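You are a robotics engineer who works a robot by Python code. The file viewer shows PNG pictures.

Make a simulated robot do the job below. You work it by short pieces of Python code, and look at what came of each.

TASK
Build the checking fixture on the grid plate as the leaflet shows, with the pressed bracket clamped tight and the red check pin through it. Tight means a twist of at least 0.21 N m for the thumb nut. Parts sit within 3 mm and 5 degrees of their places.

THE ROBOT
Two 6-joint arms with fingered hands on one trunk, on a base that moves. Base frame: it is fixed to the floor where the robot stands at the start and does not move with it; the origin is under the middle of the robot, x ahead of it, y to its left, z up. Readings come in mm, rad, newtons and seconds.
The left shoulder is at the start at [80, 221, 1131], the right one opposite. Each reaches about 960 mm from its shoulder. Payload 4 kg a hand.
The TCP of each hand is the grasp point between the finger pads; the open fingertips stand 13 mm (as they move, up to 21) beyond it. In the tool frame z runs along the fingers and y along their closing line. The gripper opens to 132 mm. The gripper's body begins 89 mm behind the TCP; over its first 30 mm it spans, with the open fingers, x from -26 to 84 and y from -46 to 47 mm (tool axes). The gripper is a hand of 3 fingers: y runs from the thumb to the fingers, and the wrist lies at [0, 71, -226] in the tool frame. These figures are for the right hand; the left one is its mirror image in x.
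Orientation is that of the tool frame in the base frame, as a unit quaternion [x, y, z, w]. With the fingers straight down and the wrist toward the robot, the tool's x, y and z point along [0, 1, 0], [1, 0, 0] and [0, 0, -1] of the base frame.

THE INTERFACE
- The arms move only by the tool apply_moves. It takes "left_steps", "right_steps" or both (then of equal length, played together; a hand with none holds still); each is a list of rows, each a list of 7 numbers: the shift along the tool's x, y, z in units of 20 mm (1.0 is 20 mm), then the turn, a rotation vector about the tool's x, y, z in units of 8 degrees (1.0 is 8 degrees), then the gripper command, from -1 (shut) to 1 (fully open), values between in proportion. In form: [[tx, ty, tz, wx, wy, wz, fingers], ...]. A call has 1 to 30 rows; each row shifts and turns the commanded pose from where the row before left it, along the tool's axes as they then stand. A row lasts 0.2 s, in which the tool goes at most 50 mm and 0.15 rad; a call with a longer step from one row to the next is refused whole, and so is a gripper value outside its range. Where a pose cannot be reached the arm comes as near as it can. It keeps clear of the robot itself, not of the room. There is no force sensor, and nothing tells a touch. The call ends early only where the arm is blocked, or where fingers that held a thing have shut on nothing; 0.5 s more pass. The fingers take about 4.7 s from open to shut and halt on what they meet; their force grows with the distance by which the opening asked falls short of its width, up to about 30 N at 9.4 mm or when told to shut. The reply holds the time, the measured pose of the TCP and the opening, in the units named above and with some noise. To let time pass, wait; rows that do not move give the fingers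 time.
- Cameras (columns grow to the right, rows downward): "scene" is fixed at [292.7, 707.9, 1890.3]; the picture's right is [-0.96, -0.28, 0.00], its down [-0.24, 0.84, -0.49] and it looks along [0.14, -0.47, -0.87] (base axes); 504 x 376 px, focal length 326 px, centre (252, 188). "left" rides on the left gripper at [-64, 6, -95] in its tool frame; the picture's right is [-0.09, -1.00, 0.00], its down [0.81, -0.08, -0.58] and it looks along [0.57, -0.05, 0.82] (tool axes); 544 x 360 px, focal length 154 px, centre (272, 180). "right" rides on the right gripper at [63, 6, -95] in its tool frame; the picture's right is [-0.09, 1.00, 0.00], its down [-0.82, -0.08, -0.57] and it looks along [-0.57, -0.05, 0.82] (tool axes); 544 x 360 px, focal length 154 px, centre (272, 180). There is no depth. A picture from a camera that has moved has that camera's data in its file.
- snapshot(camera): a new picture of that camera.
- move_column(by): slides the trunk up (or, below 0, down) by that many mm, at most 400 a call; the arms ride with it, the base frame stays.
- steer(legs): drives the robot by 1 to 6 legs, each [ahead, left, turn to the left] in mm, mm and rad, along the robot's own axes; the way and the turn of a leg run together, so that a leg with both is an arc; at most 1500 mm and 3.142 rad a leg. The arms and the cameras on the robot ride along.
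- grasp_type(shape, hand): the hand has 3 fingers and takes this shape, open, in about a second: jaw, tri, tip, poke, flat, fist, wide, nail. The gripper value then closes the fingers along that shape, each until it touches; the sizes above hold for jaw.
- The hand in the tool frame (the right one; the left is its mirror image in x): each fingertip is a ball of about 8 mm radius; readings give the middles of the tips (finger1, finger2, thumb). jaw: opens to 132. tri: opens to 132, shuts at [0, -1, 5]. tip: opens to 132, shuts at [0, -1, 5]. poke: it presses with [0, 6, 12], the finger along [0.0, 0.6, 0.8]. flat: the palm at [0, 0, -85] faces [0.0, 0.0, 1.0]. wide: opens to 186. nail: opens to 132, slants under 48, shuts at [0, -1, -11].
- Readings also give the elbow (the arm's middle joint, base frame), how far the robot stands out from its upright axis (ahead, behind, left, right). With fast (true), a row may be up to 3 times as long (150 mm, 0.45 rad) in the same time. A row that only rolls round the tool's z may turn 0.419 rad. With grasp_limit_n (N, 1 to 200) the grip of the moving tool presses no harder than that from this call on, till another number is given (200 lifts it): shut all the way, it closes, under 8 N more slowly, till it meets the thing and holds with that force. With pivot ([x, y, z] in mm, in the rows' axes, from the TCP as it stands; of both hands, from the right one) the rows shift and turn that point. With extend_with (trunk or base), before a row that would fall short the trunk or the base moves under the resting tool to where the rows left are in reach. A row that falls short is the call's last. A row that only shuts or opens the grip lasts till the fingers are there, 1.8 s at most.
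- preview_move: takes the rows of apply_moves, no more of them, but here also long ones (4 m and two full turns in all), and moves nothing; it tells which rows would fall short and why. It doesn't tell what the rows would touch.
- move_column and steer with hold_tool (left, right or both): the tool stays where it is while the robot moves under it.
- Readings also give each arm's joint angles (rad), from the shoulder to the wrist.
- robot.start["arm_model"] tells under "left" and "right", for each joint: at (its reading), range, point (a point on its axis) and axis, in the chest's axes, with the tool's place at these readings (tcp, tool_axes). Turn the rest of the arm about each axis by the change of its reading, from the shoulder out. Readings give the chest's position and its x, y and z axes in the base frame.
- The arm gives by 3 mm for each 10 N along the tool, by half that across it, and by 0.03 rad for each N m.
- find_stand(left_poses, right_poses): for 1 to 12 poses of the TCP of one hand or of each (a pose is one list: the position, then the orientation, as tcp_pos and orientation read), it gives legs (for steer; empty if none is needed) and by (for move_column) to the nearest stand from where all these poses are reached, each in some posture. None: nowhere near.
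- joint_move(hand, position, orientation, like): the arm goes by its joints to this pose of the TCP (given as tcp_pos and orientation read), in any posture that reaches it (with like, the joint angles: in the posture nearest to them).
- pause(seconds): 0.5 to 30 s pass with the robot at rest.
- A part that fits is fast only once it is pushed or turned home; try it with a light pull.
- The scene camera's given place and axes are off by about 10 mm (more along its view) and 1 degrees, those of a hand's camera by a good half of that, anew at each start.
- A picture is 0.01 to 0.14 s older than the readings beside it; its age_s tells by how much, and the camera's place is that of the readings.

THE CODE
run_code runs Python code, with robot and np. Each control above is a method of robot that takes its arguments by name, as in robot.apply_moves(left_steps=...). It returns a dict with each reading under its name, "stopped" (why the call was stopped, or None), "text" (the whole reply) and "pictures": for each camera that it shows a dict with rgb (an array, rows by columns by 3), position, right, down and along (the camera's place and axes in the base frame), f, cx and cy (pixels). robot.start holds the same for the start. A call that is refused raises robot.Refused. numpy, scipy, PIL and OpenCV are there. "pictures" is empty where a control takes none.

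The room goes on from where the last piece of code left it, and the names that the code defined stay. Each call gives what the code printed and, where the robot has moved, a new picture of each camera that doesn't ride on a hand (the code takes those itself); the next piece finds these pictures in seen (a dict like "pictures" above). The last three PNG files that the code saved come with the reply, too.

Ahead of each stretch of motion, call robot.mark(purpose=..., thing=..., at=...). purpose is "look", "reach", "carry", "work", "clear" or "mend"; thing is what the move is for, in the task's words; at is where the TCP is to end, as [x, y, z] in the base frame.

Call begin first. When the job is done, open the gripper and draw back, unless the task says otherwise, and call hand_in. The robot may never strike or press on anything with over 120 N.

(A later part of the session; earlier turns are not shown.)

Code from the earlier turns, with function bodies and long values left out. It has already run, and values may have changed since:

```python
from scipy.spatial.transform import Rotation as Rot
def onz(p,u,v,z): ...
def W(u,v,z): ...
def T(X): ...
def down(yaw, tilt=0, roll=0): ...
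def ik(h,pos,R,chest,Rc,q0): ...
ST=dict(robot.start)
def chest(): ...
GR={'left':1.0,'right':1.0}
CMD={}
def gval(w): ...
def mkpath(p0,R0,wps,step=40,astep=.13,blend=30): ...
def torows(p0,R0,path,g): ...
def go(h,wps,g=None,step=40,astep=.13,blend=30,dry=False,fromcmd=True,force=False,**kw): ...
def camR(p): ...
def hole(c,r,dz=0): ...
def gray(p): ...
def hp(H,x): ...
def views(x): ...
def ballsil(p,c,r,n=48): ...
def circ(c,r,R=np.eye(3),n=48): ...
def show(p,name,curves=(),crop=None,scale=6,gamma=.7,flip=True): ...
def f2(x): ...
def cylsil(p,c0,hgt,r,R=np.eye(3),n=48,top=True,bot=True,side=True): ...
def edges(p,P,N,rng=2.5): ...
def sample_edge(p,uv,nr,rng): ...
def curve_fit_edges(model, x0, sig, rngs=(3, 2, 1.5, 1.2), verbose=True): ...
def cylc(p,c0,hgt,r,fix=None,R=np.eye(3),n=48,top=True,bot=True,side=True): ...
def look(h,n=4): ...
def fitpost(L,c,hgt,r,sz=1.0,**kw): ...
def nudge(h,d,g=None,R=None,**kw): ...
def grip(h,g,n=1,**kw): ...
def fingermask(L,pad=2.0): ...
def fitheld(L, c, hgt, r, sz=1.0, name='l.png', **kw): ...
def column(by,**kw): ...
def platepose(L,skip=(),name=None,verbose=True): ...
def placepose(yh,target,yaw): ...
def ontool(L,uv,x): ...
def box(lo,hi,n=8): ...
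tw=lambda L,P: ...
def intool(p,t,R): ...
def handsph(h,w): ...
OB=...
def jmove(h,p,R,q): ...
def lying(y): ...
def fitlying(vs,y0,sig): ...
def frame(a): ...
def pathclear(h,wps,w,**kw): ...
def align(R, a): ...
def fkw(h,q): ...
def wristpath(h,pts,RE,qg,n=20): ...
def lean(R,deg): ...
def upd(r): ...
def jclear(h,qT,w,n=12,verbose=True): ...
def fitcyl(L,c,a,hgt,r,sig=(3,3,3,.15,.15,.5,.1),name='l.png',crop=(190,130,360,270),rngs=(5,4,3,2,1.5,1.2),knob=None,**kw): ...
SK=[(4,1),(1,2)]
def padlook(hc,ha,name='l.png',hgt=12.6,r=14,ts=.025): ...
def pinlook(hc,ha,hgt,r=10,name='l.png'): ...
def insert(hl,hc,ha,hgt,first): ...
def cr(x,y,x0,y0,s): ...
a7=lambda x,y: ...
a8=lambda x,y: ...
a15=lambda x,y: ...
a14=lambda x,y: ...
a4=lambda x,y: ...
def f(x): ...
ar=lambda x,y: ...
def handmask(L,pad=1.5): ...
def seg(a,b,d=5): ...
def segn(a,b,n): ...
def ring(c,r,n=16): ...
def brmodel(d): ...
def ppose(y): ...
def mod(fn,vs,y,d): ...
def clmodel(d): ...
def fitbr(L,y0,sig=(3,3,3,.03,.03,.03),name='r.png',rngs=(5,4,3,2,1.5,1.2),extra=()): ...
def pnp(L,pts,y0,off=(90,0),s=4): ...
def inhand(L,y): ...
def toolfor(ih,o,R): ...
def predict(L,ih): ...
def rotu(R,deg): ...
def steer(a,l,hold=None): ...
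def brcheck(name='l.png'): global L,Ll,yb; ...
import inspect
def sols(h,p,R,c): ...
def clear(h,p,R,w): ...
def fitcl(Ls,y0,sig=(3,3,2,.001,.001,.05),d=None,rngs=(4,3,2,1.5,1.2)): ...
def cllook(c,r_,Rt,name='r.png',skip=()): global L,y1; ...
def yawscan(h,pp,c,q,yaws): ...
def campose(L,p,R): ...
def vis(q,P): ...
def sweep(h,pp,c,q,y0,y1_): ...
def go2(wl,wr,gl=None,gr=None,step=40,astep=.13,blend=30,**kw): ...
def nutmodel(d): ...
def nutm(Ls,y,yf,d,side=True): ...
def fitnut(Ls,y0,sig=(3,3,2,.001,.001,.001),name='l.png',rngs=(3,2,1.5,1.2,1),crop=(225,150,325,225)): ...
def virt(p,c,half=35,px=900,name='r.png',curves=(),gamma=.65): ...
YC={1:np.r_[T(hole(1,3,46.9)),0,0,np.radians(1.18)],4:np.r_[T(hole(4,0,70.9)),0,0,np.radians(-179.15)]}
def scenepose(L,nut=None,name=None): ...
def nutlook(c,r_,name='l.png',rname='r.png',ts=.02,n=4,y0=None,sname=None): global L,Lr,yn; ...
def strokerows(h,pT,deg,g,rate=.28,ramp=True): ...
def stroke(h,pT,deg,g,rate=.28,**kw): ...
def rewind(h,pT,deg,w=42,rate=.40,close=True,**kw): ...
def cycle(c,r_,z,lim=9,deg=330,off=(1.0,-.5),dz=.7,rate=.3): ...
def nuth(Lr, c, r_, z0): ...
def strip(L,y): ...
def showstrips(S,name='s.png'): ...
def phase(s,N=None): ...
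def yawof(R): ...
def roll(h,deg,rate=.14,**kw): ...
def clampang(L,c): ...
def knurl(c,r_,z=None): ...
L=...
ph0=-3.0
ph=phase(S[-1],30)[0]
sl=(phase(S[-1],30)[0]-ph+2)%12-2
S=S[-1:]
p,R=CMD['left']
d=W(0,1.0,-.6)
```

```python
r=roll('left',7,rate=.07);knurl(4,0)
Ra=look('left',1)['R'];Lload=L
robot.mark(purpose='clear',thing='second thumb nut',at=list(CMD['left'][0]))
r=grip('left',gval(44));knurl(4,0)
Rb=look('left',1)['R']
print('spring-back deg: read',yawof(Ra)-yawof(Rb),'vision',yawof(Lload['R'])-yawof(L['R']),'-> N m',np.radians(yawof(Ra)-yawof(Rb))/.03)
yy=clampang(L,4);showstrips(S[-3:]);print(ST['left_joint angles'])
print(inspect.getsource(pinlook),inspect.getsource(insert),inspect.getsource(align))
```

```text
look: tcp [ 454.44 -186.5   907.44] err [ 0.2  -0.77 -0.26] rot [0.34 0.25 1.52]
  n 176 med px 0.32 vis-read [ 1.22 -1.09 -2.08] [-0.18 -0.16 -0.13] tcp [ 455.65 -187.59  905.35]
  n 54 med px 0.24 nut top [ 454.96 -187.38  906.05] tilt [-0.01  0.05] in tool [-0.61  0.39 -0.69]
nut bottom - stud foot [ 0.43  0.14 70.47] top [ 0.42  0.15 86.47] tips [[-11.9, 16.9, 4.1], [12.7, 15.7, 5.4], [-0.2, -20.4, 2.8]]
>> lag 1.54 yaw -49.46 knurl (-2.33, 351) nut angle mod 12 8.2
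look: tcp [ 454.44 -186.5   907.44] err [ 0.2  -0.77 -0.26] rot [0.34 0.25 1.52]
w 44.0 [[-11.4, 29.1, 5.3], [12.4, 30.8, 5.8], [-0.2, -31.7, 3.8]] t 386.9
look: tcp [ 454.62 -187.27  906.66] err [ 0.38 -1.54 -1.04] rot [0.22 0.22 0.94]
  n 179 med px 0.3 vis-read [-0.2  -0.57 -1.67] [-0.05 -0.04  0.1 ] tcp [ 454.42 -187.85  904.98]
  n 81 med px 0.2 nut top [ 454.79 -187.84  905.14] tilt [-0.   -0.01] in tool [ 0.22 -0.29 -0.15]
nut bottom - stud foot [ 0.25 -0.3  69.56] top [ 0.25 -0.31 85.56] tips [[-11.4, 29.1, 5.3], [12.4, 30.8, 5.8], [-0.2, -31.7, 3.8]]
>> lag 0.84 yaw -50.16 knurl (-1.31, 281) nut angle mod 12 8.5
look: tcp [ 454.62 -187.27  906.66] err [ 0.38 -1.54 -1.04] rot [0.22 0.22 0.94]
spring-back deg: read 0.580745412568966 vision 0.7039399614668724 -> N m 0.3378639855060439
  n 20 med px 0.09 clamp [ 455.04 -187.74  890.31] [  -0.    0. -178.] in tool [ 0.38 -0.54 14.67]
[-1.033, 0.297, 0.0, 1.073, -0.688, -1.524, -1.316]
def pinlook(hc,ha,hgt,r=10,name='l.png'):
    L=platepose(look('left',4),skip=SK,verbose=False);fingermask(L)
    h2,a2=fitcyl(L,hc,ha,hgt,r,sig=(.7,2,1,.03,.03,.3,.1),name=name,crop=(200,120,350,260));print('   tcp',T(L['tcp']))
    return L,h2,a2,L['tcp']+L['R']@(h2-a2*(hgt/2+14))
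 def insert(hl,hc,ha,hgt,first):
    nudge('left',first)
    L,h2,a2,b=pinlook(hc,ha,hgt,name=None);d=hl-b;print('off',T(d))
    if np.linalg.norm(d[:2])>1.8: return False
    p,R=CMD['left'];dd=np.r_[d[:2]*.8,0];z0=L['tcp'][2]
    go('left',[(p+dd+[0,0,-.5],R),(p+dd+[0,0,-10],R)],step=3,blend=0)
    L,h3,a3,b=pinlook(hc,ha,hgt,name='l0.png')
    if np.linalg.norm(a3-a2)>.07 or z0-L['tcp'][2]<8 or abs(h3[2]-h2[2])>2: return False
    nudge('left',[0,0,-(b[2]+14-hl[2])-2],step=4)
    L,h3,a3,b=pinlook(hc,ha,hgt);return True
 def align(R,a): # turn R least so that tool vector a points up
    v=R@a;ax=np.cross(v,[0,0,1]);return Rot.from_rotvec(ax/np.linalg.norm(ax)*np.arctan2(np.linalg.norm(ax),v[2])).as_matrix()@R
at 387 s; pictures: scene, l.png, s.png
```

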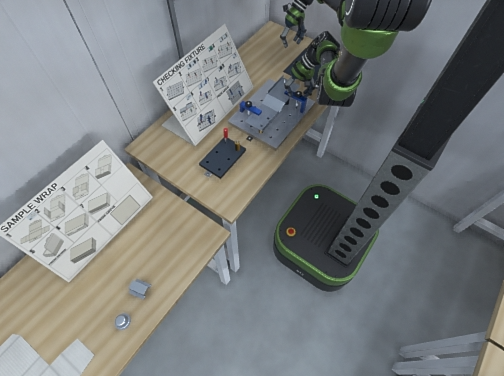

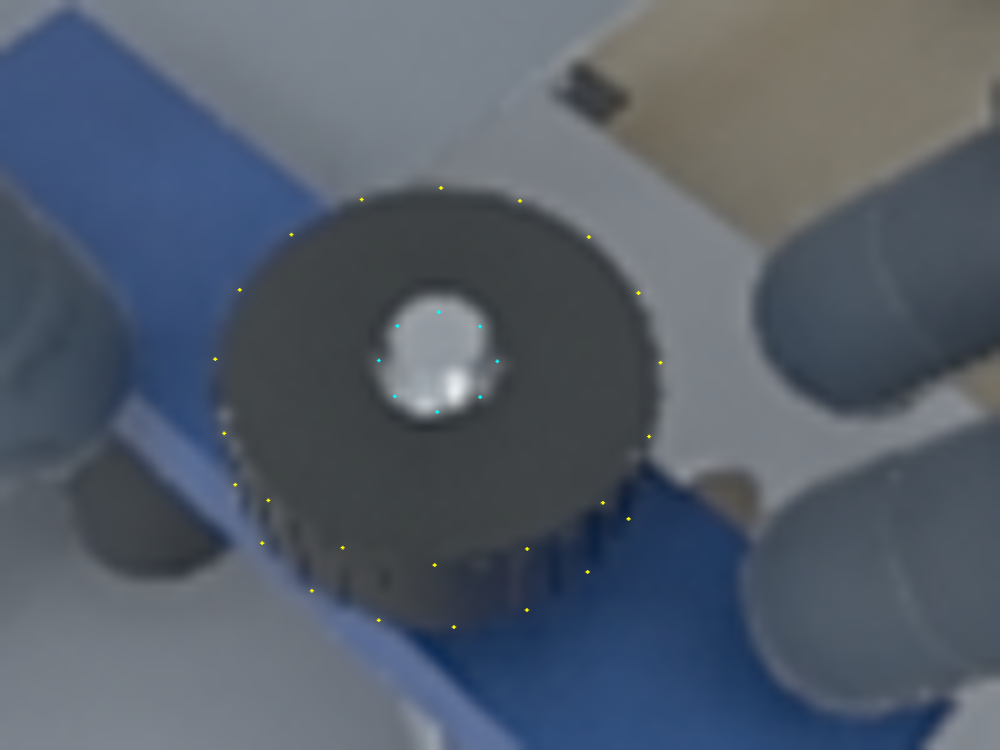

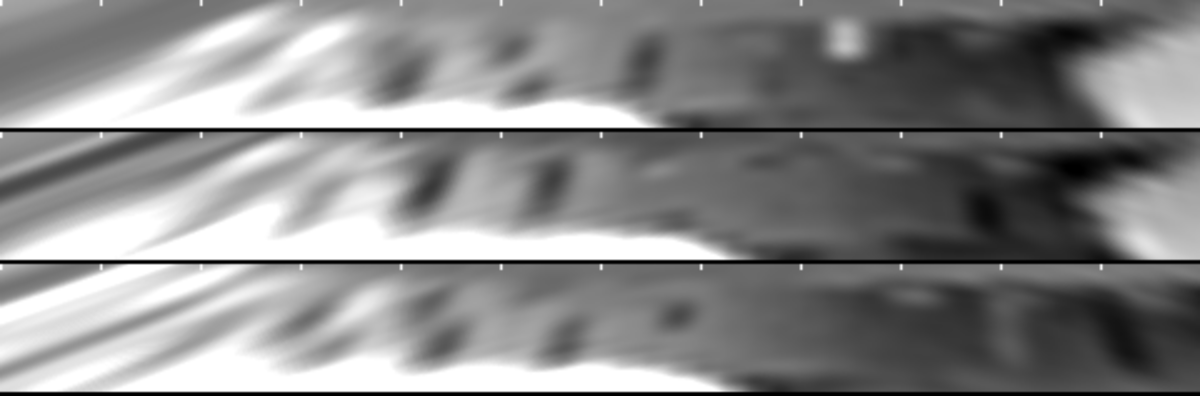

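```python
YC[4][5]=np.radians(-178.05);OB['s2']=(454.5,-187.5,910,16)
p,R=CMD['left'];Rp=down(-25,0,2);pp=W(587,143.5,886)-Rp[:,1]*2.8
wps=[(p+W(0,0,45),R),(pp+W(0,0,70),Rp),(pp+W(0,0,32),Rp)]
print(pathclear('left',wps,44,blend=22),ik('left',pp,Rp,*chest(),ST['left_joint angles']),ik('left',hole(1,1,125),Rp,*chest(),ST['left_joint angles']))
robot.mark(purpose='reach',thing='red check pin',at=list(pp))
r=go('left',wps,g=[gval(44)]*2+[gval(36)]*(len(mkpath(p,R,wps,40,.13,22))-2),step=40,blend=22);GR['left']=gval(36)
L=handmask(look('left',4));yr=fitpost(L,[587,143.5,852],41.5,8.75)
show(L,'l.png',[cylc(L,W(*yr),41.5,8.75)[1][::2],circ(W(yr[0],yr[1],819),5,n=12)[0]],(200,130,350,280),7)
```

```text
{'s2': (6.7, 24), 'bh': (23.5, 24), 'c2': (12.0, 0), 'red': (21.8, 24)} (array([-0.2 ,  0.12,  0.  ,  1.25, -0.68, -1.27, -1.63]), 0.0, 0.74) (array([-0.69,  0.09,  0.  ,  1.46, -0.64, -1.71, -1.35]), 0.0, 0.29)
left at [583.79 144.48 921.9 ] err [-4.39 -1.55  4.  ] rot err [ 0.02 -0.06  0.95] w 36.2 t 389.7
look: tcp [585.04 145.91 922.96] err [-3.14 -0.12  5.06] rot [ 0.01 -0.02  0.92]
  n 53 med px 0.44 post [586.94 140.75 853.54] in tool [ 3.83  1.54 69.52]
at 390 s; pictures: scene, l.png
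```

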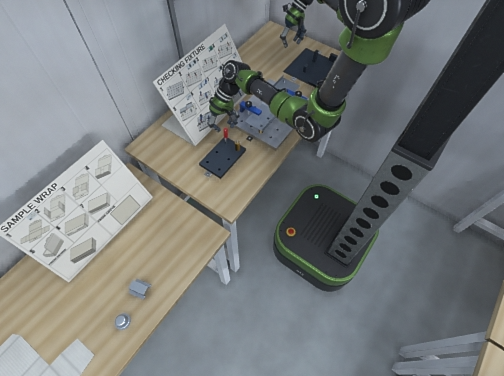

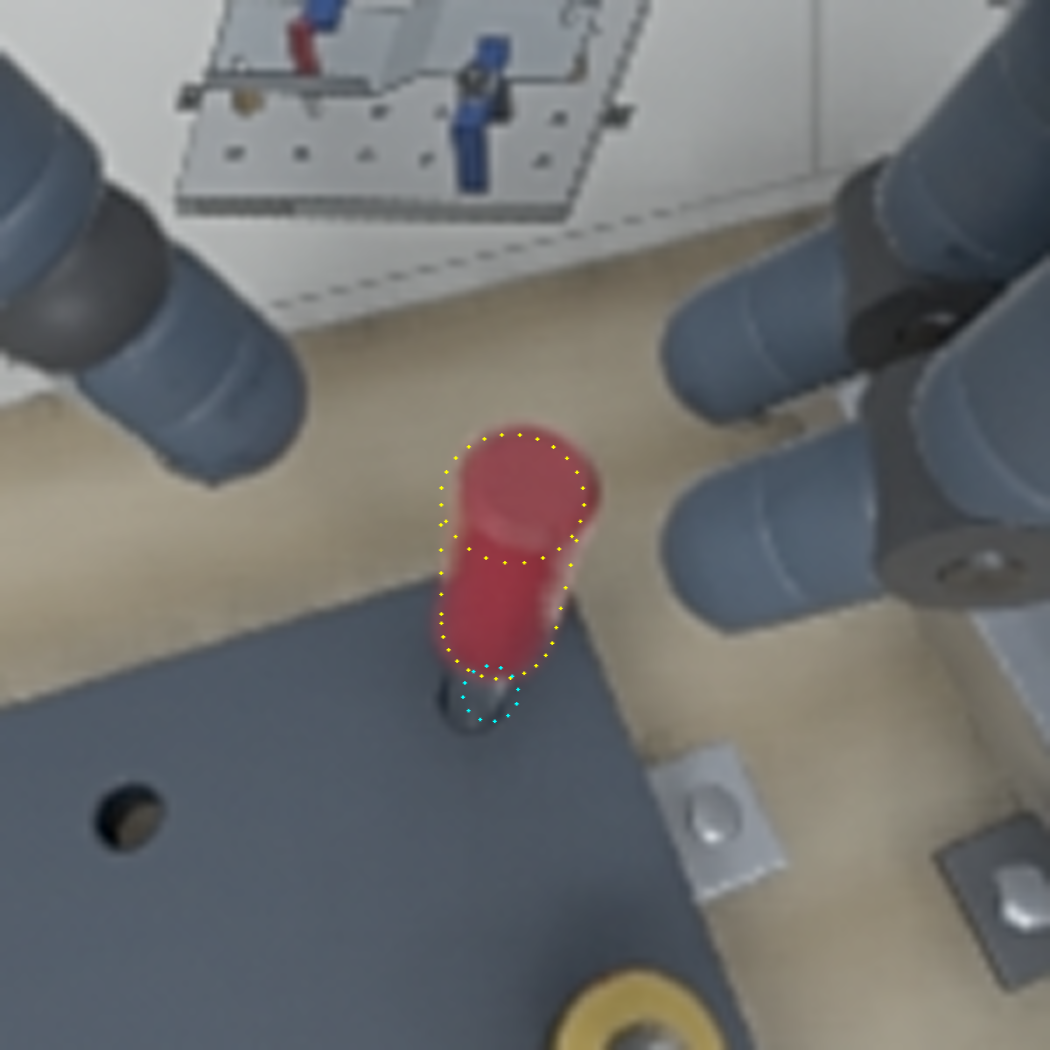

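```python
def redview(L):
    q=dict(L);im=np.asarray(L['rgb'],float);x=np.clip((im[...,0]-im[...,1])*2+40,0,255);q['rgb']=np.dstack([x,x,x]);return q
L=handmask(look('left',8));Lp1=L
def ringfit(Ls,c0,r0,sig):
    def m(y,yf):
        P,N=circ(W(*y[:3]),y[3],n=36);return [(p,P,np.cross([0,0,1],N)) for p in Ls]
    return curve_fit_edges(m,np.r_[c0,r0],sig,rngs=(3,2,1.5,1.2))
def pix(x,y,crop,s): return np.array([544,360])-(np.array([x,y])/s+crop[:2])
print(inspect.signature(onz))
top0=T(onz(L,*pix(530,490,(200,130),7),893.5));h0=T(onz(L,*pix(472,700,(200,130),7),819));print(top0,h0)
Lr=platepose(look('right',8),skip=SK)
virt(Lr,W(587,143.5,855),half=55,curves=[np.array([W(*(h0+(top0-h0)*t)) for t in np.linspace(0,1,8)]),circ(W(*top0),8.75,n=12)[0]])
show(L,'l.png',[circ(W(*top0),8.75,n=16)[0],circ(W(*h0),5.5,n=12)[0]],(245,180,305,245),15)
```

```text
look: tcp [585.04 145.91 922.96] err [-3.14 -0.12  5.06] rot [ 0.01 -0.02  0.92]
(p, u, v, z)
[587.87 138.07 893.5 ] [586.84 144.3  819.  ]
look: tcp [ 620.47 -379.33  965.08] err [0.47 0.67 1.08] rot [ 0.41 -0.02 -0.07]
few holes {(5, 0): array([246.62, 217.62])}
at 390 s; pictures: r.png, l.png
```

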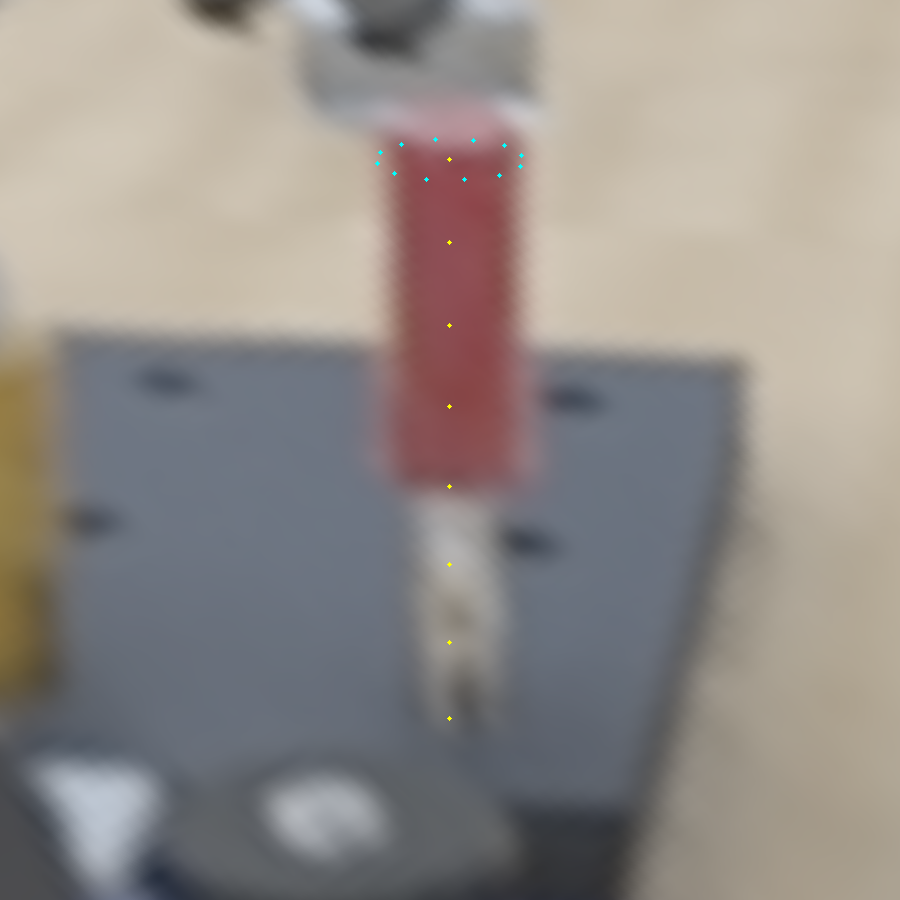

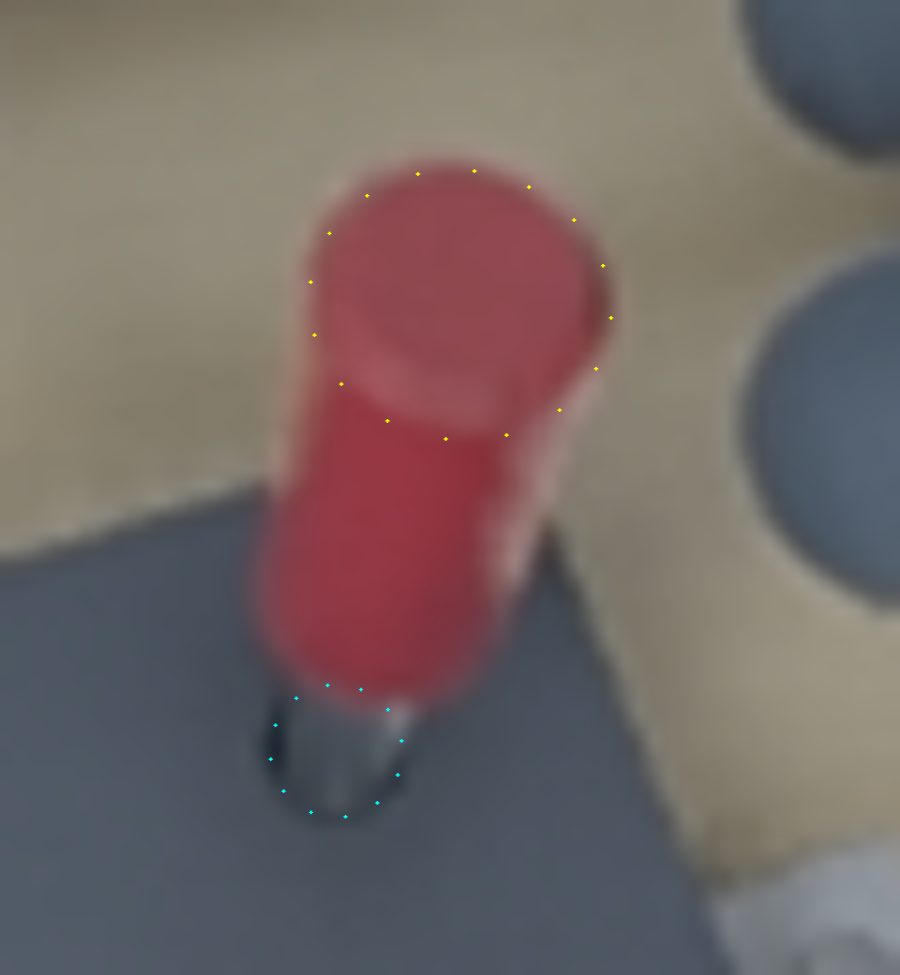

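```python
pp=W(587.3,143.6,888)-Rp[:,1]*2.8
r=go('left',[(pp,Rp)],step=11)
L=handmask(look('left',6),0)
def fitred(L,mid,ax,sig=(2,2,2,.05,.05,.01,.01),name='l.png',rngs=(4,3,2,1.5,1.2)):
    F=frame(ax)
    def pr(y):
        Rm=L['R']@F@Rot.from_rotvec([y[3],y[4],0]).as_matrix();return L['tcp']+L['R']@y[:3]-Rm[:,2]*y[5]/2,Rm
    Q=redview(L)
    def m(y,yf):
        c0,Rm=pr(y);return [cylc(Q,c0,y[5],y[6],L['position']+Rm[:,0]*100,Rm)]
    y=curve_fit_edges(m,np.r_[mid,0,0,45,8.6],sig,rngs=rngs);c0,Rm=pr(y);a=L['R'].T@Rm[:,2]
    print('mid',y[:3],'axis',a,'h,r',y[5:],'| base',T(c0),'top',T(c0+Rm[:,2]*y[5]),'axis deg',np.degrees(T(Rm[:,2])[:2]),'at tips',y[:3]+a*(4.5-y[2])/a[2])
    if name: show(L,name,[m(y,y)[0][1][::2]],(225,140,325,250),9)
    return y[:3],a
ax=W(586.3-586.8,138.7-144.3,77.5);ax/=np.linalg.norm(ax);mid=W(586.3,138.7,896.5)-ax*22.5
hc,ha=fitred(L,L['R'].T@(mid-L['tcp']),L['R'].T@ax,sig=(2,2,1.5,.01,.01,.01,.01))
```

```text
left at [582.37 145.46 888.9 ] err [-6.11 -0.68  1.  ] rot err [ 0.02 -0.06  0.95] w 36.2 t 390.9
look: tcp [583.97 145.96 889.2 ] err [-4.51 -0.17  1.3 ] rot [-0.03 -0.14  0.85]
  n 87 med px 0.19 mid [ 6.51  4.01 16.38] axis [ 0.01  0.09 -1.  ] h,r [45.   8.6] | base [588.35 140.4  850.52] top [587.79 137.84 895.44] axis deg [-0.72 -3.26] at tips [6.68 5.1  4.5 ]
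at 391 s; pictures: scene, l.png
```

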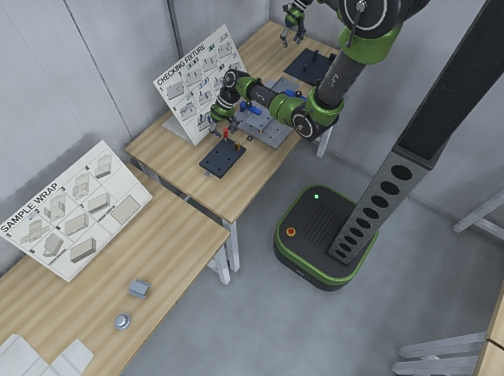

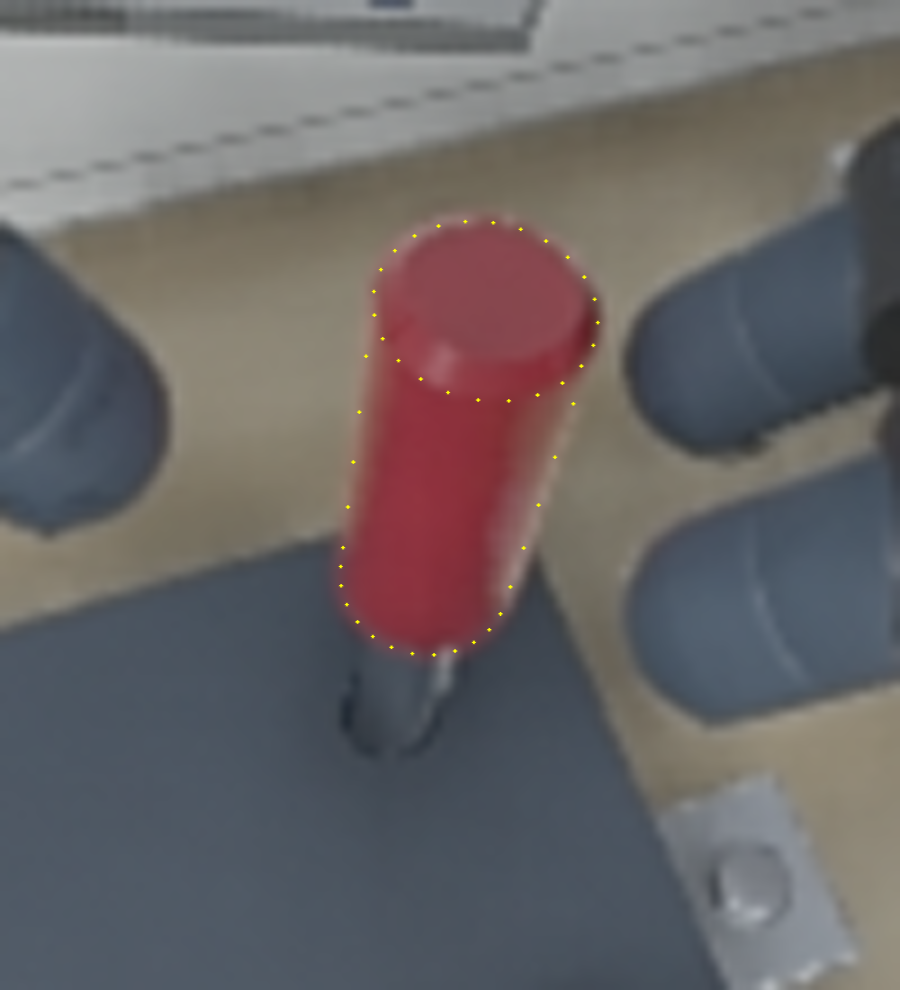

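```python
h1_=T(onz(L,*pix(391,713,(225,140),9),819));print(h1_)
d=W(h1_[0],h1_[1]-1.2,887)-Rp[:,1]*2.8-L['tcp'];print(T(d))
midw=L['tcp']+L['R']@hc;axw=L['R']@ha
r=nudge('left',d*.8)
L=handmask(look('left',4),0);hc,ha=fitred(L,L['R'].T@(midw-L['tcp']),L['R'].T@axw,sig=(2,2,1,.01,.01,.01,.01))
```

```text
[586.85 143.61 819.  ]
[ 4.06 -1.02 -2.3 ]
left at [585.83 143.84 885.9 ] err [-5.9  -1.48 -0.16] rot err [ 0.02 -0.06  0.95] w 36.2 t 391.7
look: tcp [586.65 147.24 886.4 ] err [-5.08  1.92  0.34] rot [0.01 0.04 1.  ]
  n 89 med px 0.2 mid [ 3.17  5.   13.64] axis [ 0.01  0.09 -1.  ] h,r [45.   8.6] | base [587.54 142.21 850.48] top [587.07 139.71 895.4 ] axis deg [-0.61 -3.18] at tips [3.28 5.83 4.5 ]
at 392 s; pictures: scene, l.png
```

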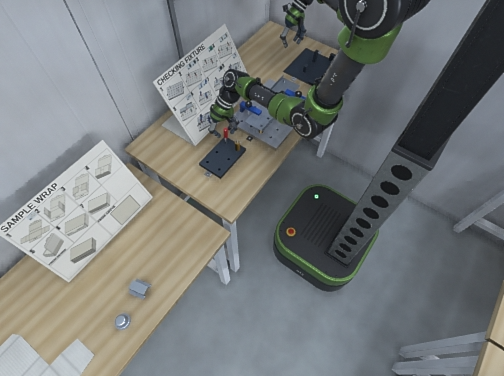

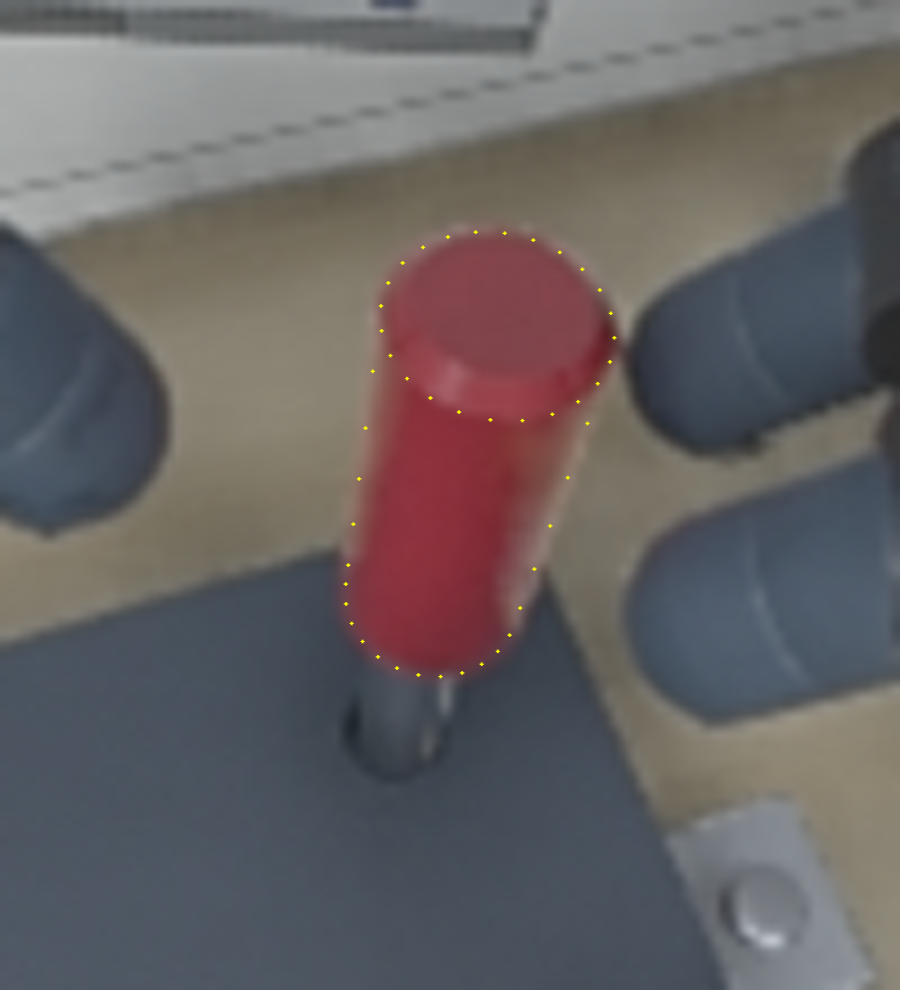

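```python
r=grip('left',-1,grasp_limit_n=8)
L=handmask(look('left',4),0);hc,ha=fitred(L,np.array([.8,3.2,13.6]),L['R'].T@[0,0,1],sig=(2,2,1,.04,.04,.01,.01),rngs=(5,4,3,2,1.5,1.2));print(L['tips'])
```

```text
w 11.1 [[-12.0, 6.3, 4.2], [12.1, 13.6, 5.2], [-0.7, -16.5, 3.6]] t 393.9
look: tcp [586.82 147.43 886.46] err [-4.91  2.11  0.39] rot [-0.02  0.    1.  ]
  n 50 med px 0.16 mid [ 1.9   0.19 13.35] axis [ 0.02  0.02 -1.  ] h,r [45.   8.6] | base [587.81 145.9  850.63] top [588.77 146.21 895.62] axis deg [1.22 0.4 ] at tips [2.04 0.37 4.5 ]
[[-12.    6.3   4.2]
 [ 12.1  13.6   5.2]
 [ -0.7 -16.5   3.6]]
at 394 s; pictures: scene, l.png
```

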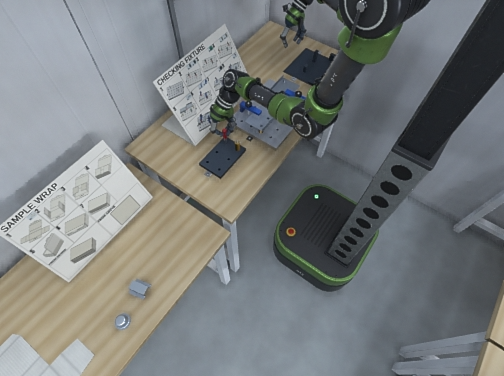

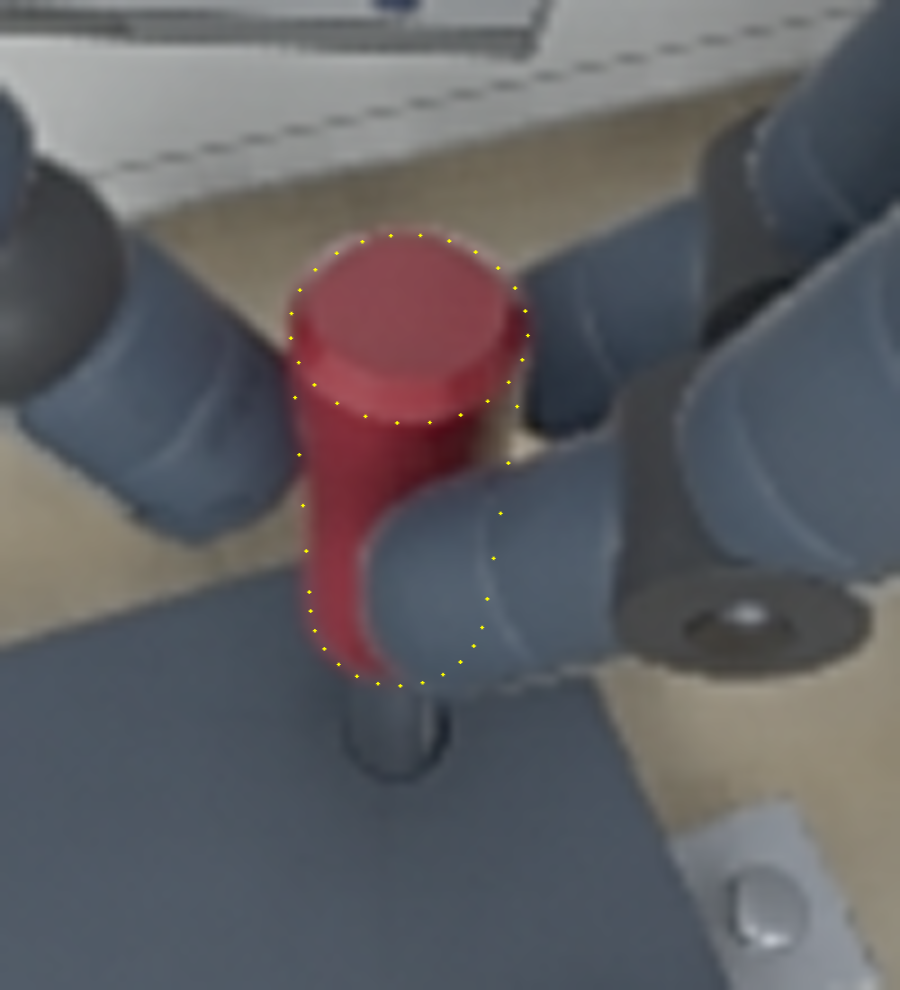

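```python
robot.mark(purpose='carry',thing='red check pin',at=list(hole(1,1,70)))
p,R=CMD['left'];path=[(p+[0,0,z],R) for z in(0,0,2,7,13,20,28,36)]
r=upd(robot.apply_moves(left_steps=torows(p,R,path,-1)));CMD['left']=path[-1]
L=handmask(look('left',6),0);hc,ha=fitred(L,hc,ha,sig=(2,2,1,.04,.04,.01,.01),rngs=(5,4,3,2,1.5,1.2));print(L['tips'],ST['time'])
Lr=look('right',8)
axp=np.array([L['tcp']+L['R']@(hc-ha*t) for t in np.arange(-22.5,80,10)])
virt(Lr,axp[5],half=60,curves=[axp])
```

```text
look: tcp [587.06 144.54 923.66] err [-4.68 -0.78  1.6 ] rot [-0.02 -0.1   0.95]
  n 47 med px 0.1 mid [ 1.74  0.62 13.09] axis [ 0.02  0.02 -1.  ] h,r [45.   8.6] | base [587.74 142.7  888.11] top [588.72 142.99 933.09] axis deg [1.26 0.37] at tips [1.91 0.79 4.5 ]
[[-12.6   5.2   4.6]
 [ 12.1  13.6   5.2]
 [  0.  -15.2   3.7]] 396.0
look: tcp [ 620.62 -379.17  965.08] err [0.62 0.83 1.08] rot [ 0.41 -0.02 -0.07]
at 396 s; pictures: scene, l.png, r.png
```

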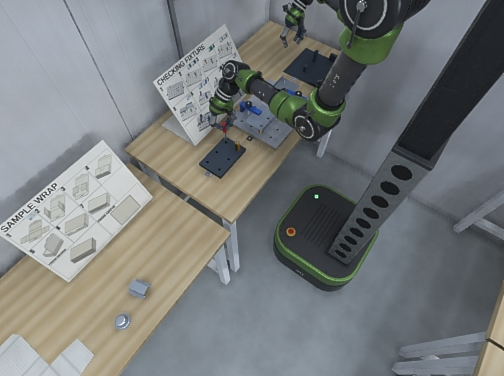

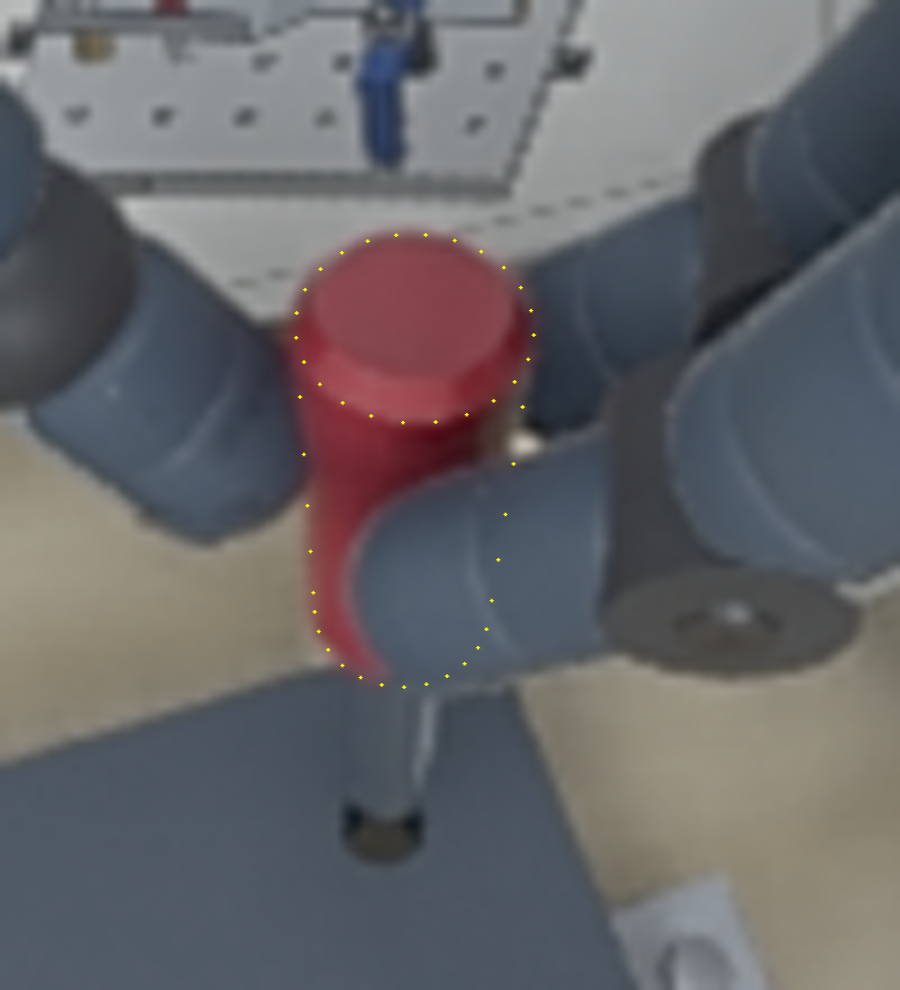

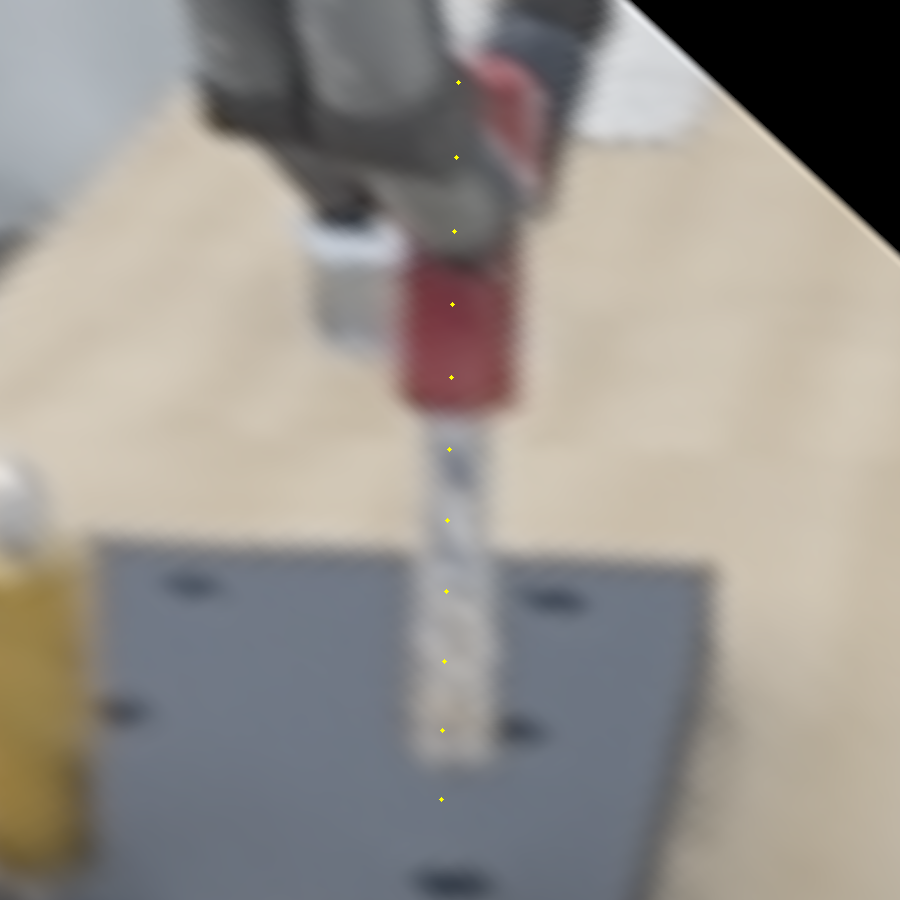

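```python
OB.pop('red',None)
p,R=CMD['left'];Ri=align(R,ha);tipt=hc-ha*72.5
pi_=hole(1,1,43)-Ri@tipt+W(2.5,0,0)
wps=[(W(584,120,972),R),(pi_+W(3,8,22),Ri),(pi_,Ri)]
for p_,R_ in mkpath(p,R,wps,24,.13,18): print(T(p_+R_@tipt),end='')
r=go('left',wps,step=24,blend=18)
def redlook(name='l.png',side=True):
    global L,hc,ha,Lr
    L=handmask(platepose(look('left',5),skip=SK+[(1,1)]),0);hc,ha=fitred(L,hc,ha,sig=(1,1,.7,.02,.02,.01,.01),name=None);print(L['tips'].tolist())
    tip=L['tcp']+L['R']@(hc-ha*72.5);a=L['R']@ha;e=T(tip-hole(1,1,0));print('tip - plate hole',e)
    Rm=frame(a)
    if name: show(L,name,[np.vstack([circ(tip+a*t,5,Rm,n=12)[0] for t in(0,)]),circ(hole(1,1,34.9),5.5,n=12)[0]],(240,190,310,260),14)
    if side:
        Lr=platepose(look('right',6),skip=SK,verbose=False);virt(Lr,hole(1,1,60),half=50,curves=[np.array([tip+a*t for t in range(0,96,10)]),circ(hole(1,1,34.9),5.5,n=8)[0]])
    return e
e=redlook()
```

```text
[587.86 132.5  857.62][584.01 120.83 878.  ][574.95 101.31 886.24][564.2   80.21 885.97][553.44  59.1  885.7 ][542.68  38.   885.43][531.93  16.89 885.16][521.17  -4.21 884.89][510.84 -24.88 881.39][505.52 -37.03 862.58]left at [503.78 -38.31 946.6 ] err [-0.3  -2.91 -1.53] rot err [0.21 0.13 0.97] w 8.8 t 398.5
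look: tcp [505.35 -36.66 947.14] err [ 1.26 -1.26 -0.99] rot [0.21 0.11 0.87]
holes [(0, 0), (1, 0), (2, 0), (3, 0)] res 0.08 vis-read [-0.86 -0.39 -0.61] [ 0.02  0.05 -0.18] tcp [504.49 -37.05 946.53]
  n 45 med px 0.13 mid [ 1.97  0.29 13.02] axis [-0.01  0.03 -1.  ] h,r [45.   8.6] | base [506.92 -38.42 911.06] top [505.61 -38.43 956.04] axis deg [-1.67 -0.  ] at tips [1.88 0.55 4.5 ]
[[-11.5, 6.2, 5.5], [12.1, 13.6, 5.2], [0.0, -15.2, 3.7]]
tip - plate hole [ 5.35 -1.39 41.5 ]
look: tcp [ 620.81 -379.7   964.8 ] err [0.81 0.3  0.8 ] rot [ 0.43 -0.01 -0.07]
at 398 s; pictures: scene, l.png, r.png
```

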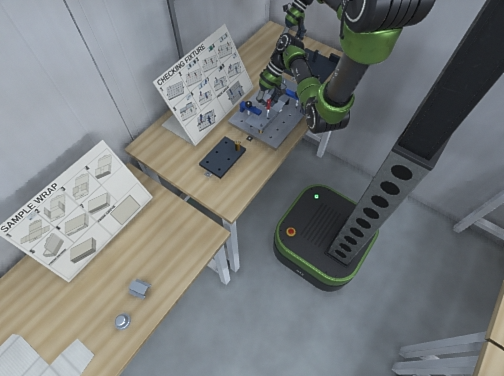

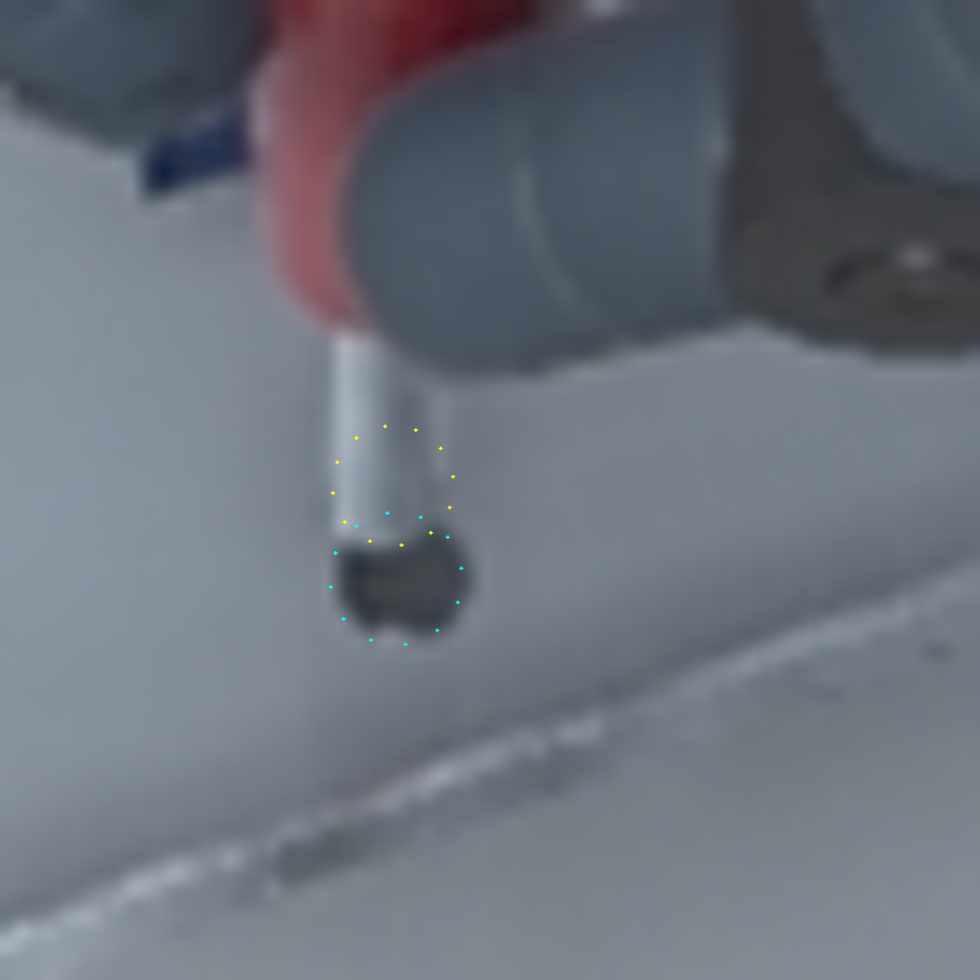

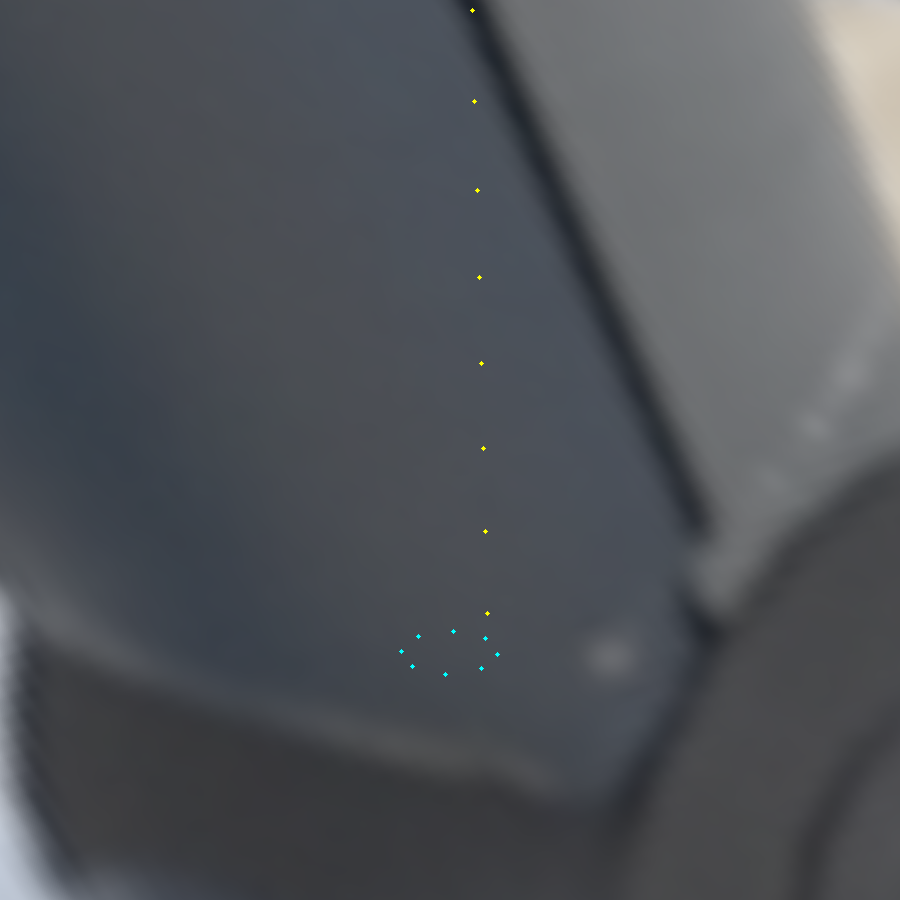

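```python
def aimpin(z,gain=.9,off=(-.1,-.3),**kw):
    p,R=CMD['left'];R2=align(L['R'],ha);dR=R2@L['R'].T;tipt=hc-ha*72.5
    d=hole(1,1,z)+W(*off,0)-R2@tipt-L['tcp'];print('move',T(d))
    return go('left',[(p+d*[gain,gain,1],dR@R)],**kw)
r=aimpin(37.5,gain=.85,step=3);e=redlook(side=False)
```

```text
move [-2.96  1.09 -3.92]
left at [499.61 -36.21 942.3 ] err [-1.96 -1.74 -1.9 ] rot err [-0.06 -0.15  0.95] w 8.9 t 399.3
look: tcp [500.57 -34.59 943.62] err [-1.   -0.12 -0.58] rot [ 0.15 -0.18  0.9 ]
holes [(0, 0), (1, 0), (2, 0), (3, 0)] res 0.07 vis-read [ 0.2  -1.3  -0.36] [-0.02  0.03 -0.12] tcp [500.78 -35.89 943.26]
  n 38 med px 0.09 mid [ 2.06  0.18 12.95] axis [-0.02  0.02 -1.  ] h,r [45.   8.6] | base [502.7  -37.49 907.82] top [502.05 -36.94 952.81] axis deg [-0.82  0.7 ] at tips [1.87 0.39 4.5 ]
[[-11.6, 4.8, 5.7], [12.1, 11.0, 5.2], [0.0, -15.2, 3.7]]
tip - plate hole [ 0.4  -1.06 38.25]
at 399 s; pictures: scene, l.png
```

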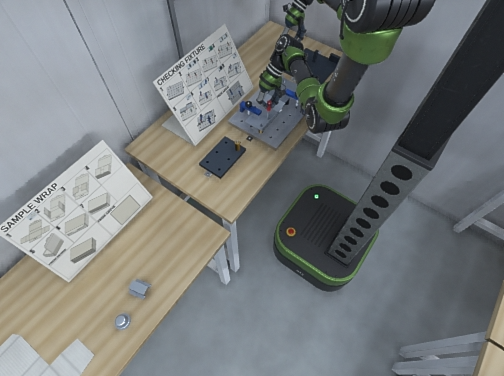

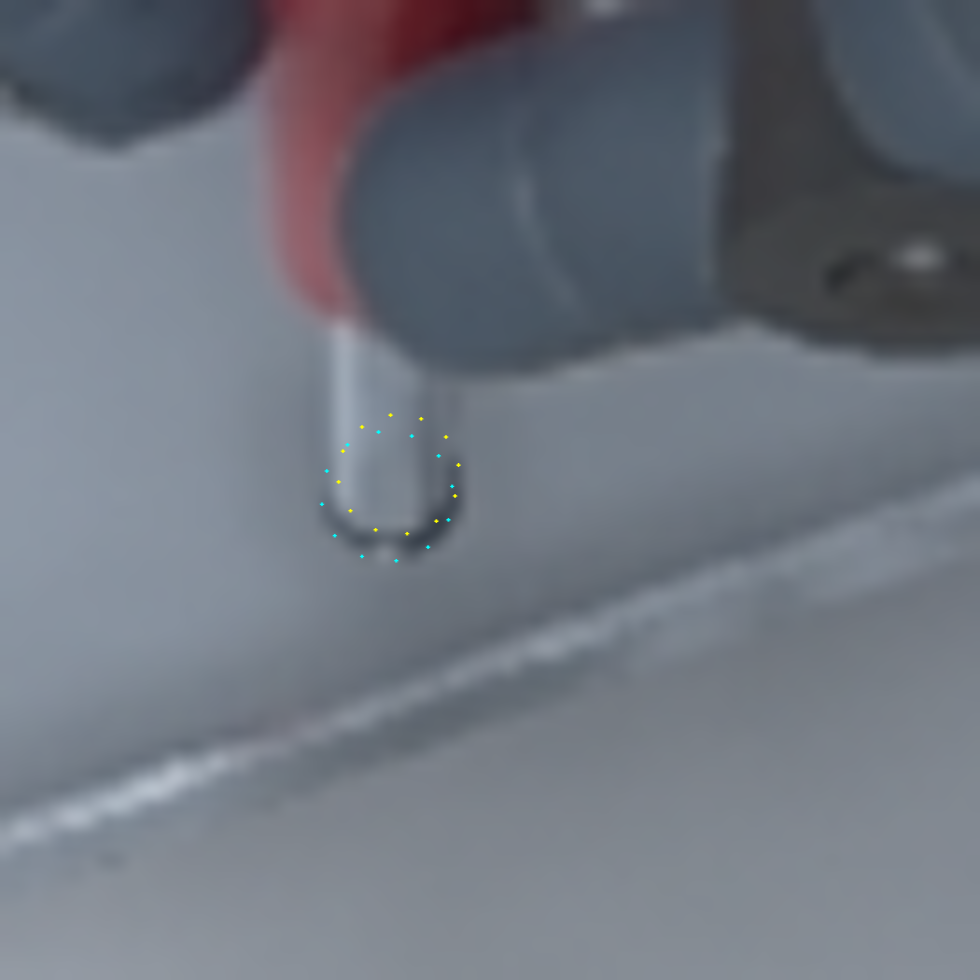

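```python
p,R=CMD['left'];d=W(-.5,.4,0)
r=go('left',[(p+d+[0,0,-1],R),(p+d+[0,0,-8],R)],step=2.1,blend=0);e=redlook(side=False)
```

```text
left at [499.34 -35.45 936.2 ] err [-1.73 -1.38 -0.  ] rot err [ 0.05 -0.27  0.95] w 8.9 t 400.5
look: tcp [499.08 -33.98 936.08] err [-1.99  0.09 -0.12] rot [ 0.12 -0.13  0.89]
holes [(0, 0), (1, 0), (2, 0), (3, 0)] res 0.09 vis-read [ 0.41 -0.91 -0.19] [-0.02  0.04 -0.08] tcp [499.5  -34.89 935.89]
  n 37 med px 0.09 mid [ 1.92  0.22 12.53] axis [-0.04  0.01 -1.  ] h,r [45.   8.6] | base [501.44 -36.76 900.88] top [500.46 -35.61 945.86] axis deg [-1.25  1.46] at tips [1.63 0.34 4.5 ]
[[-11.6, 4.8, 5.7], [12.1, 11.0, 5.2], [0.0, -15.2, 3.7]]
tip - plate hole [-0.49 -1.01 31.33]
at 400 s; pictures: scene, l.png
```

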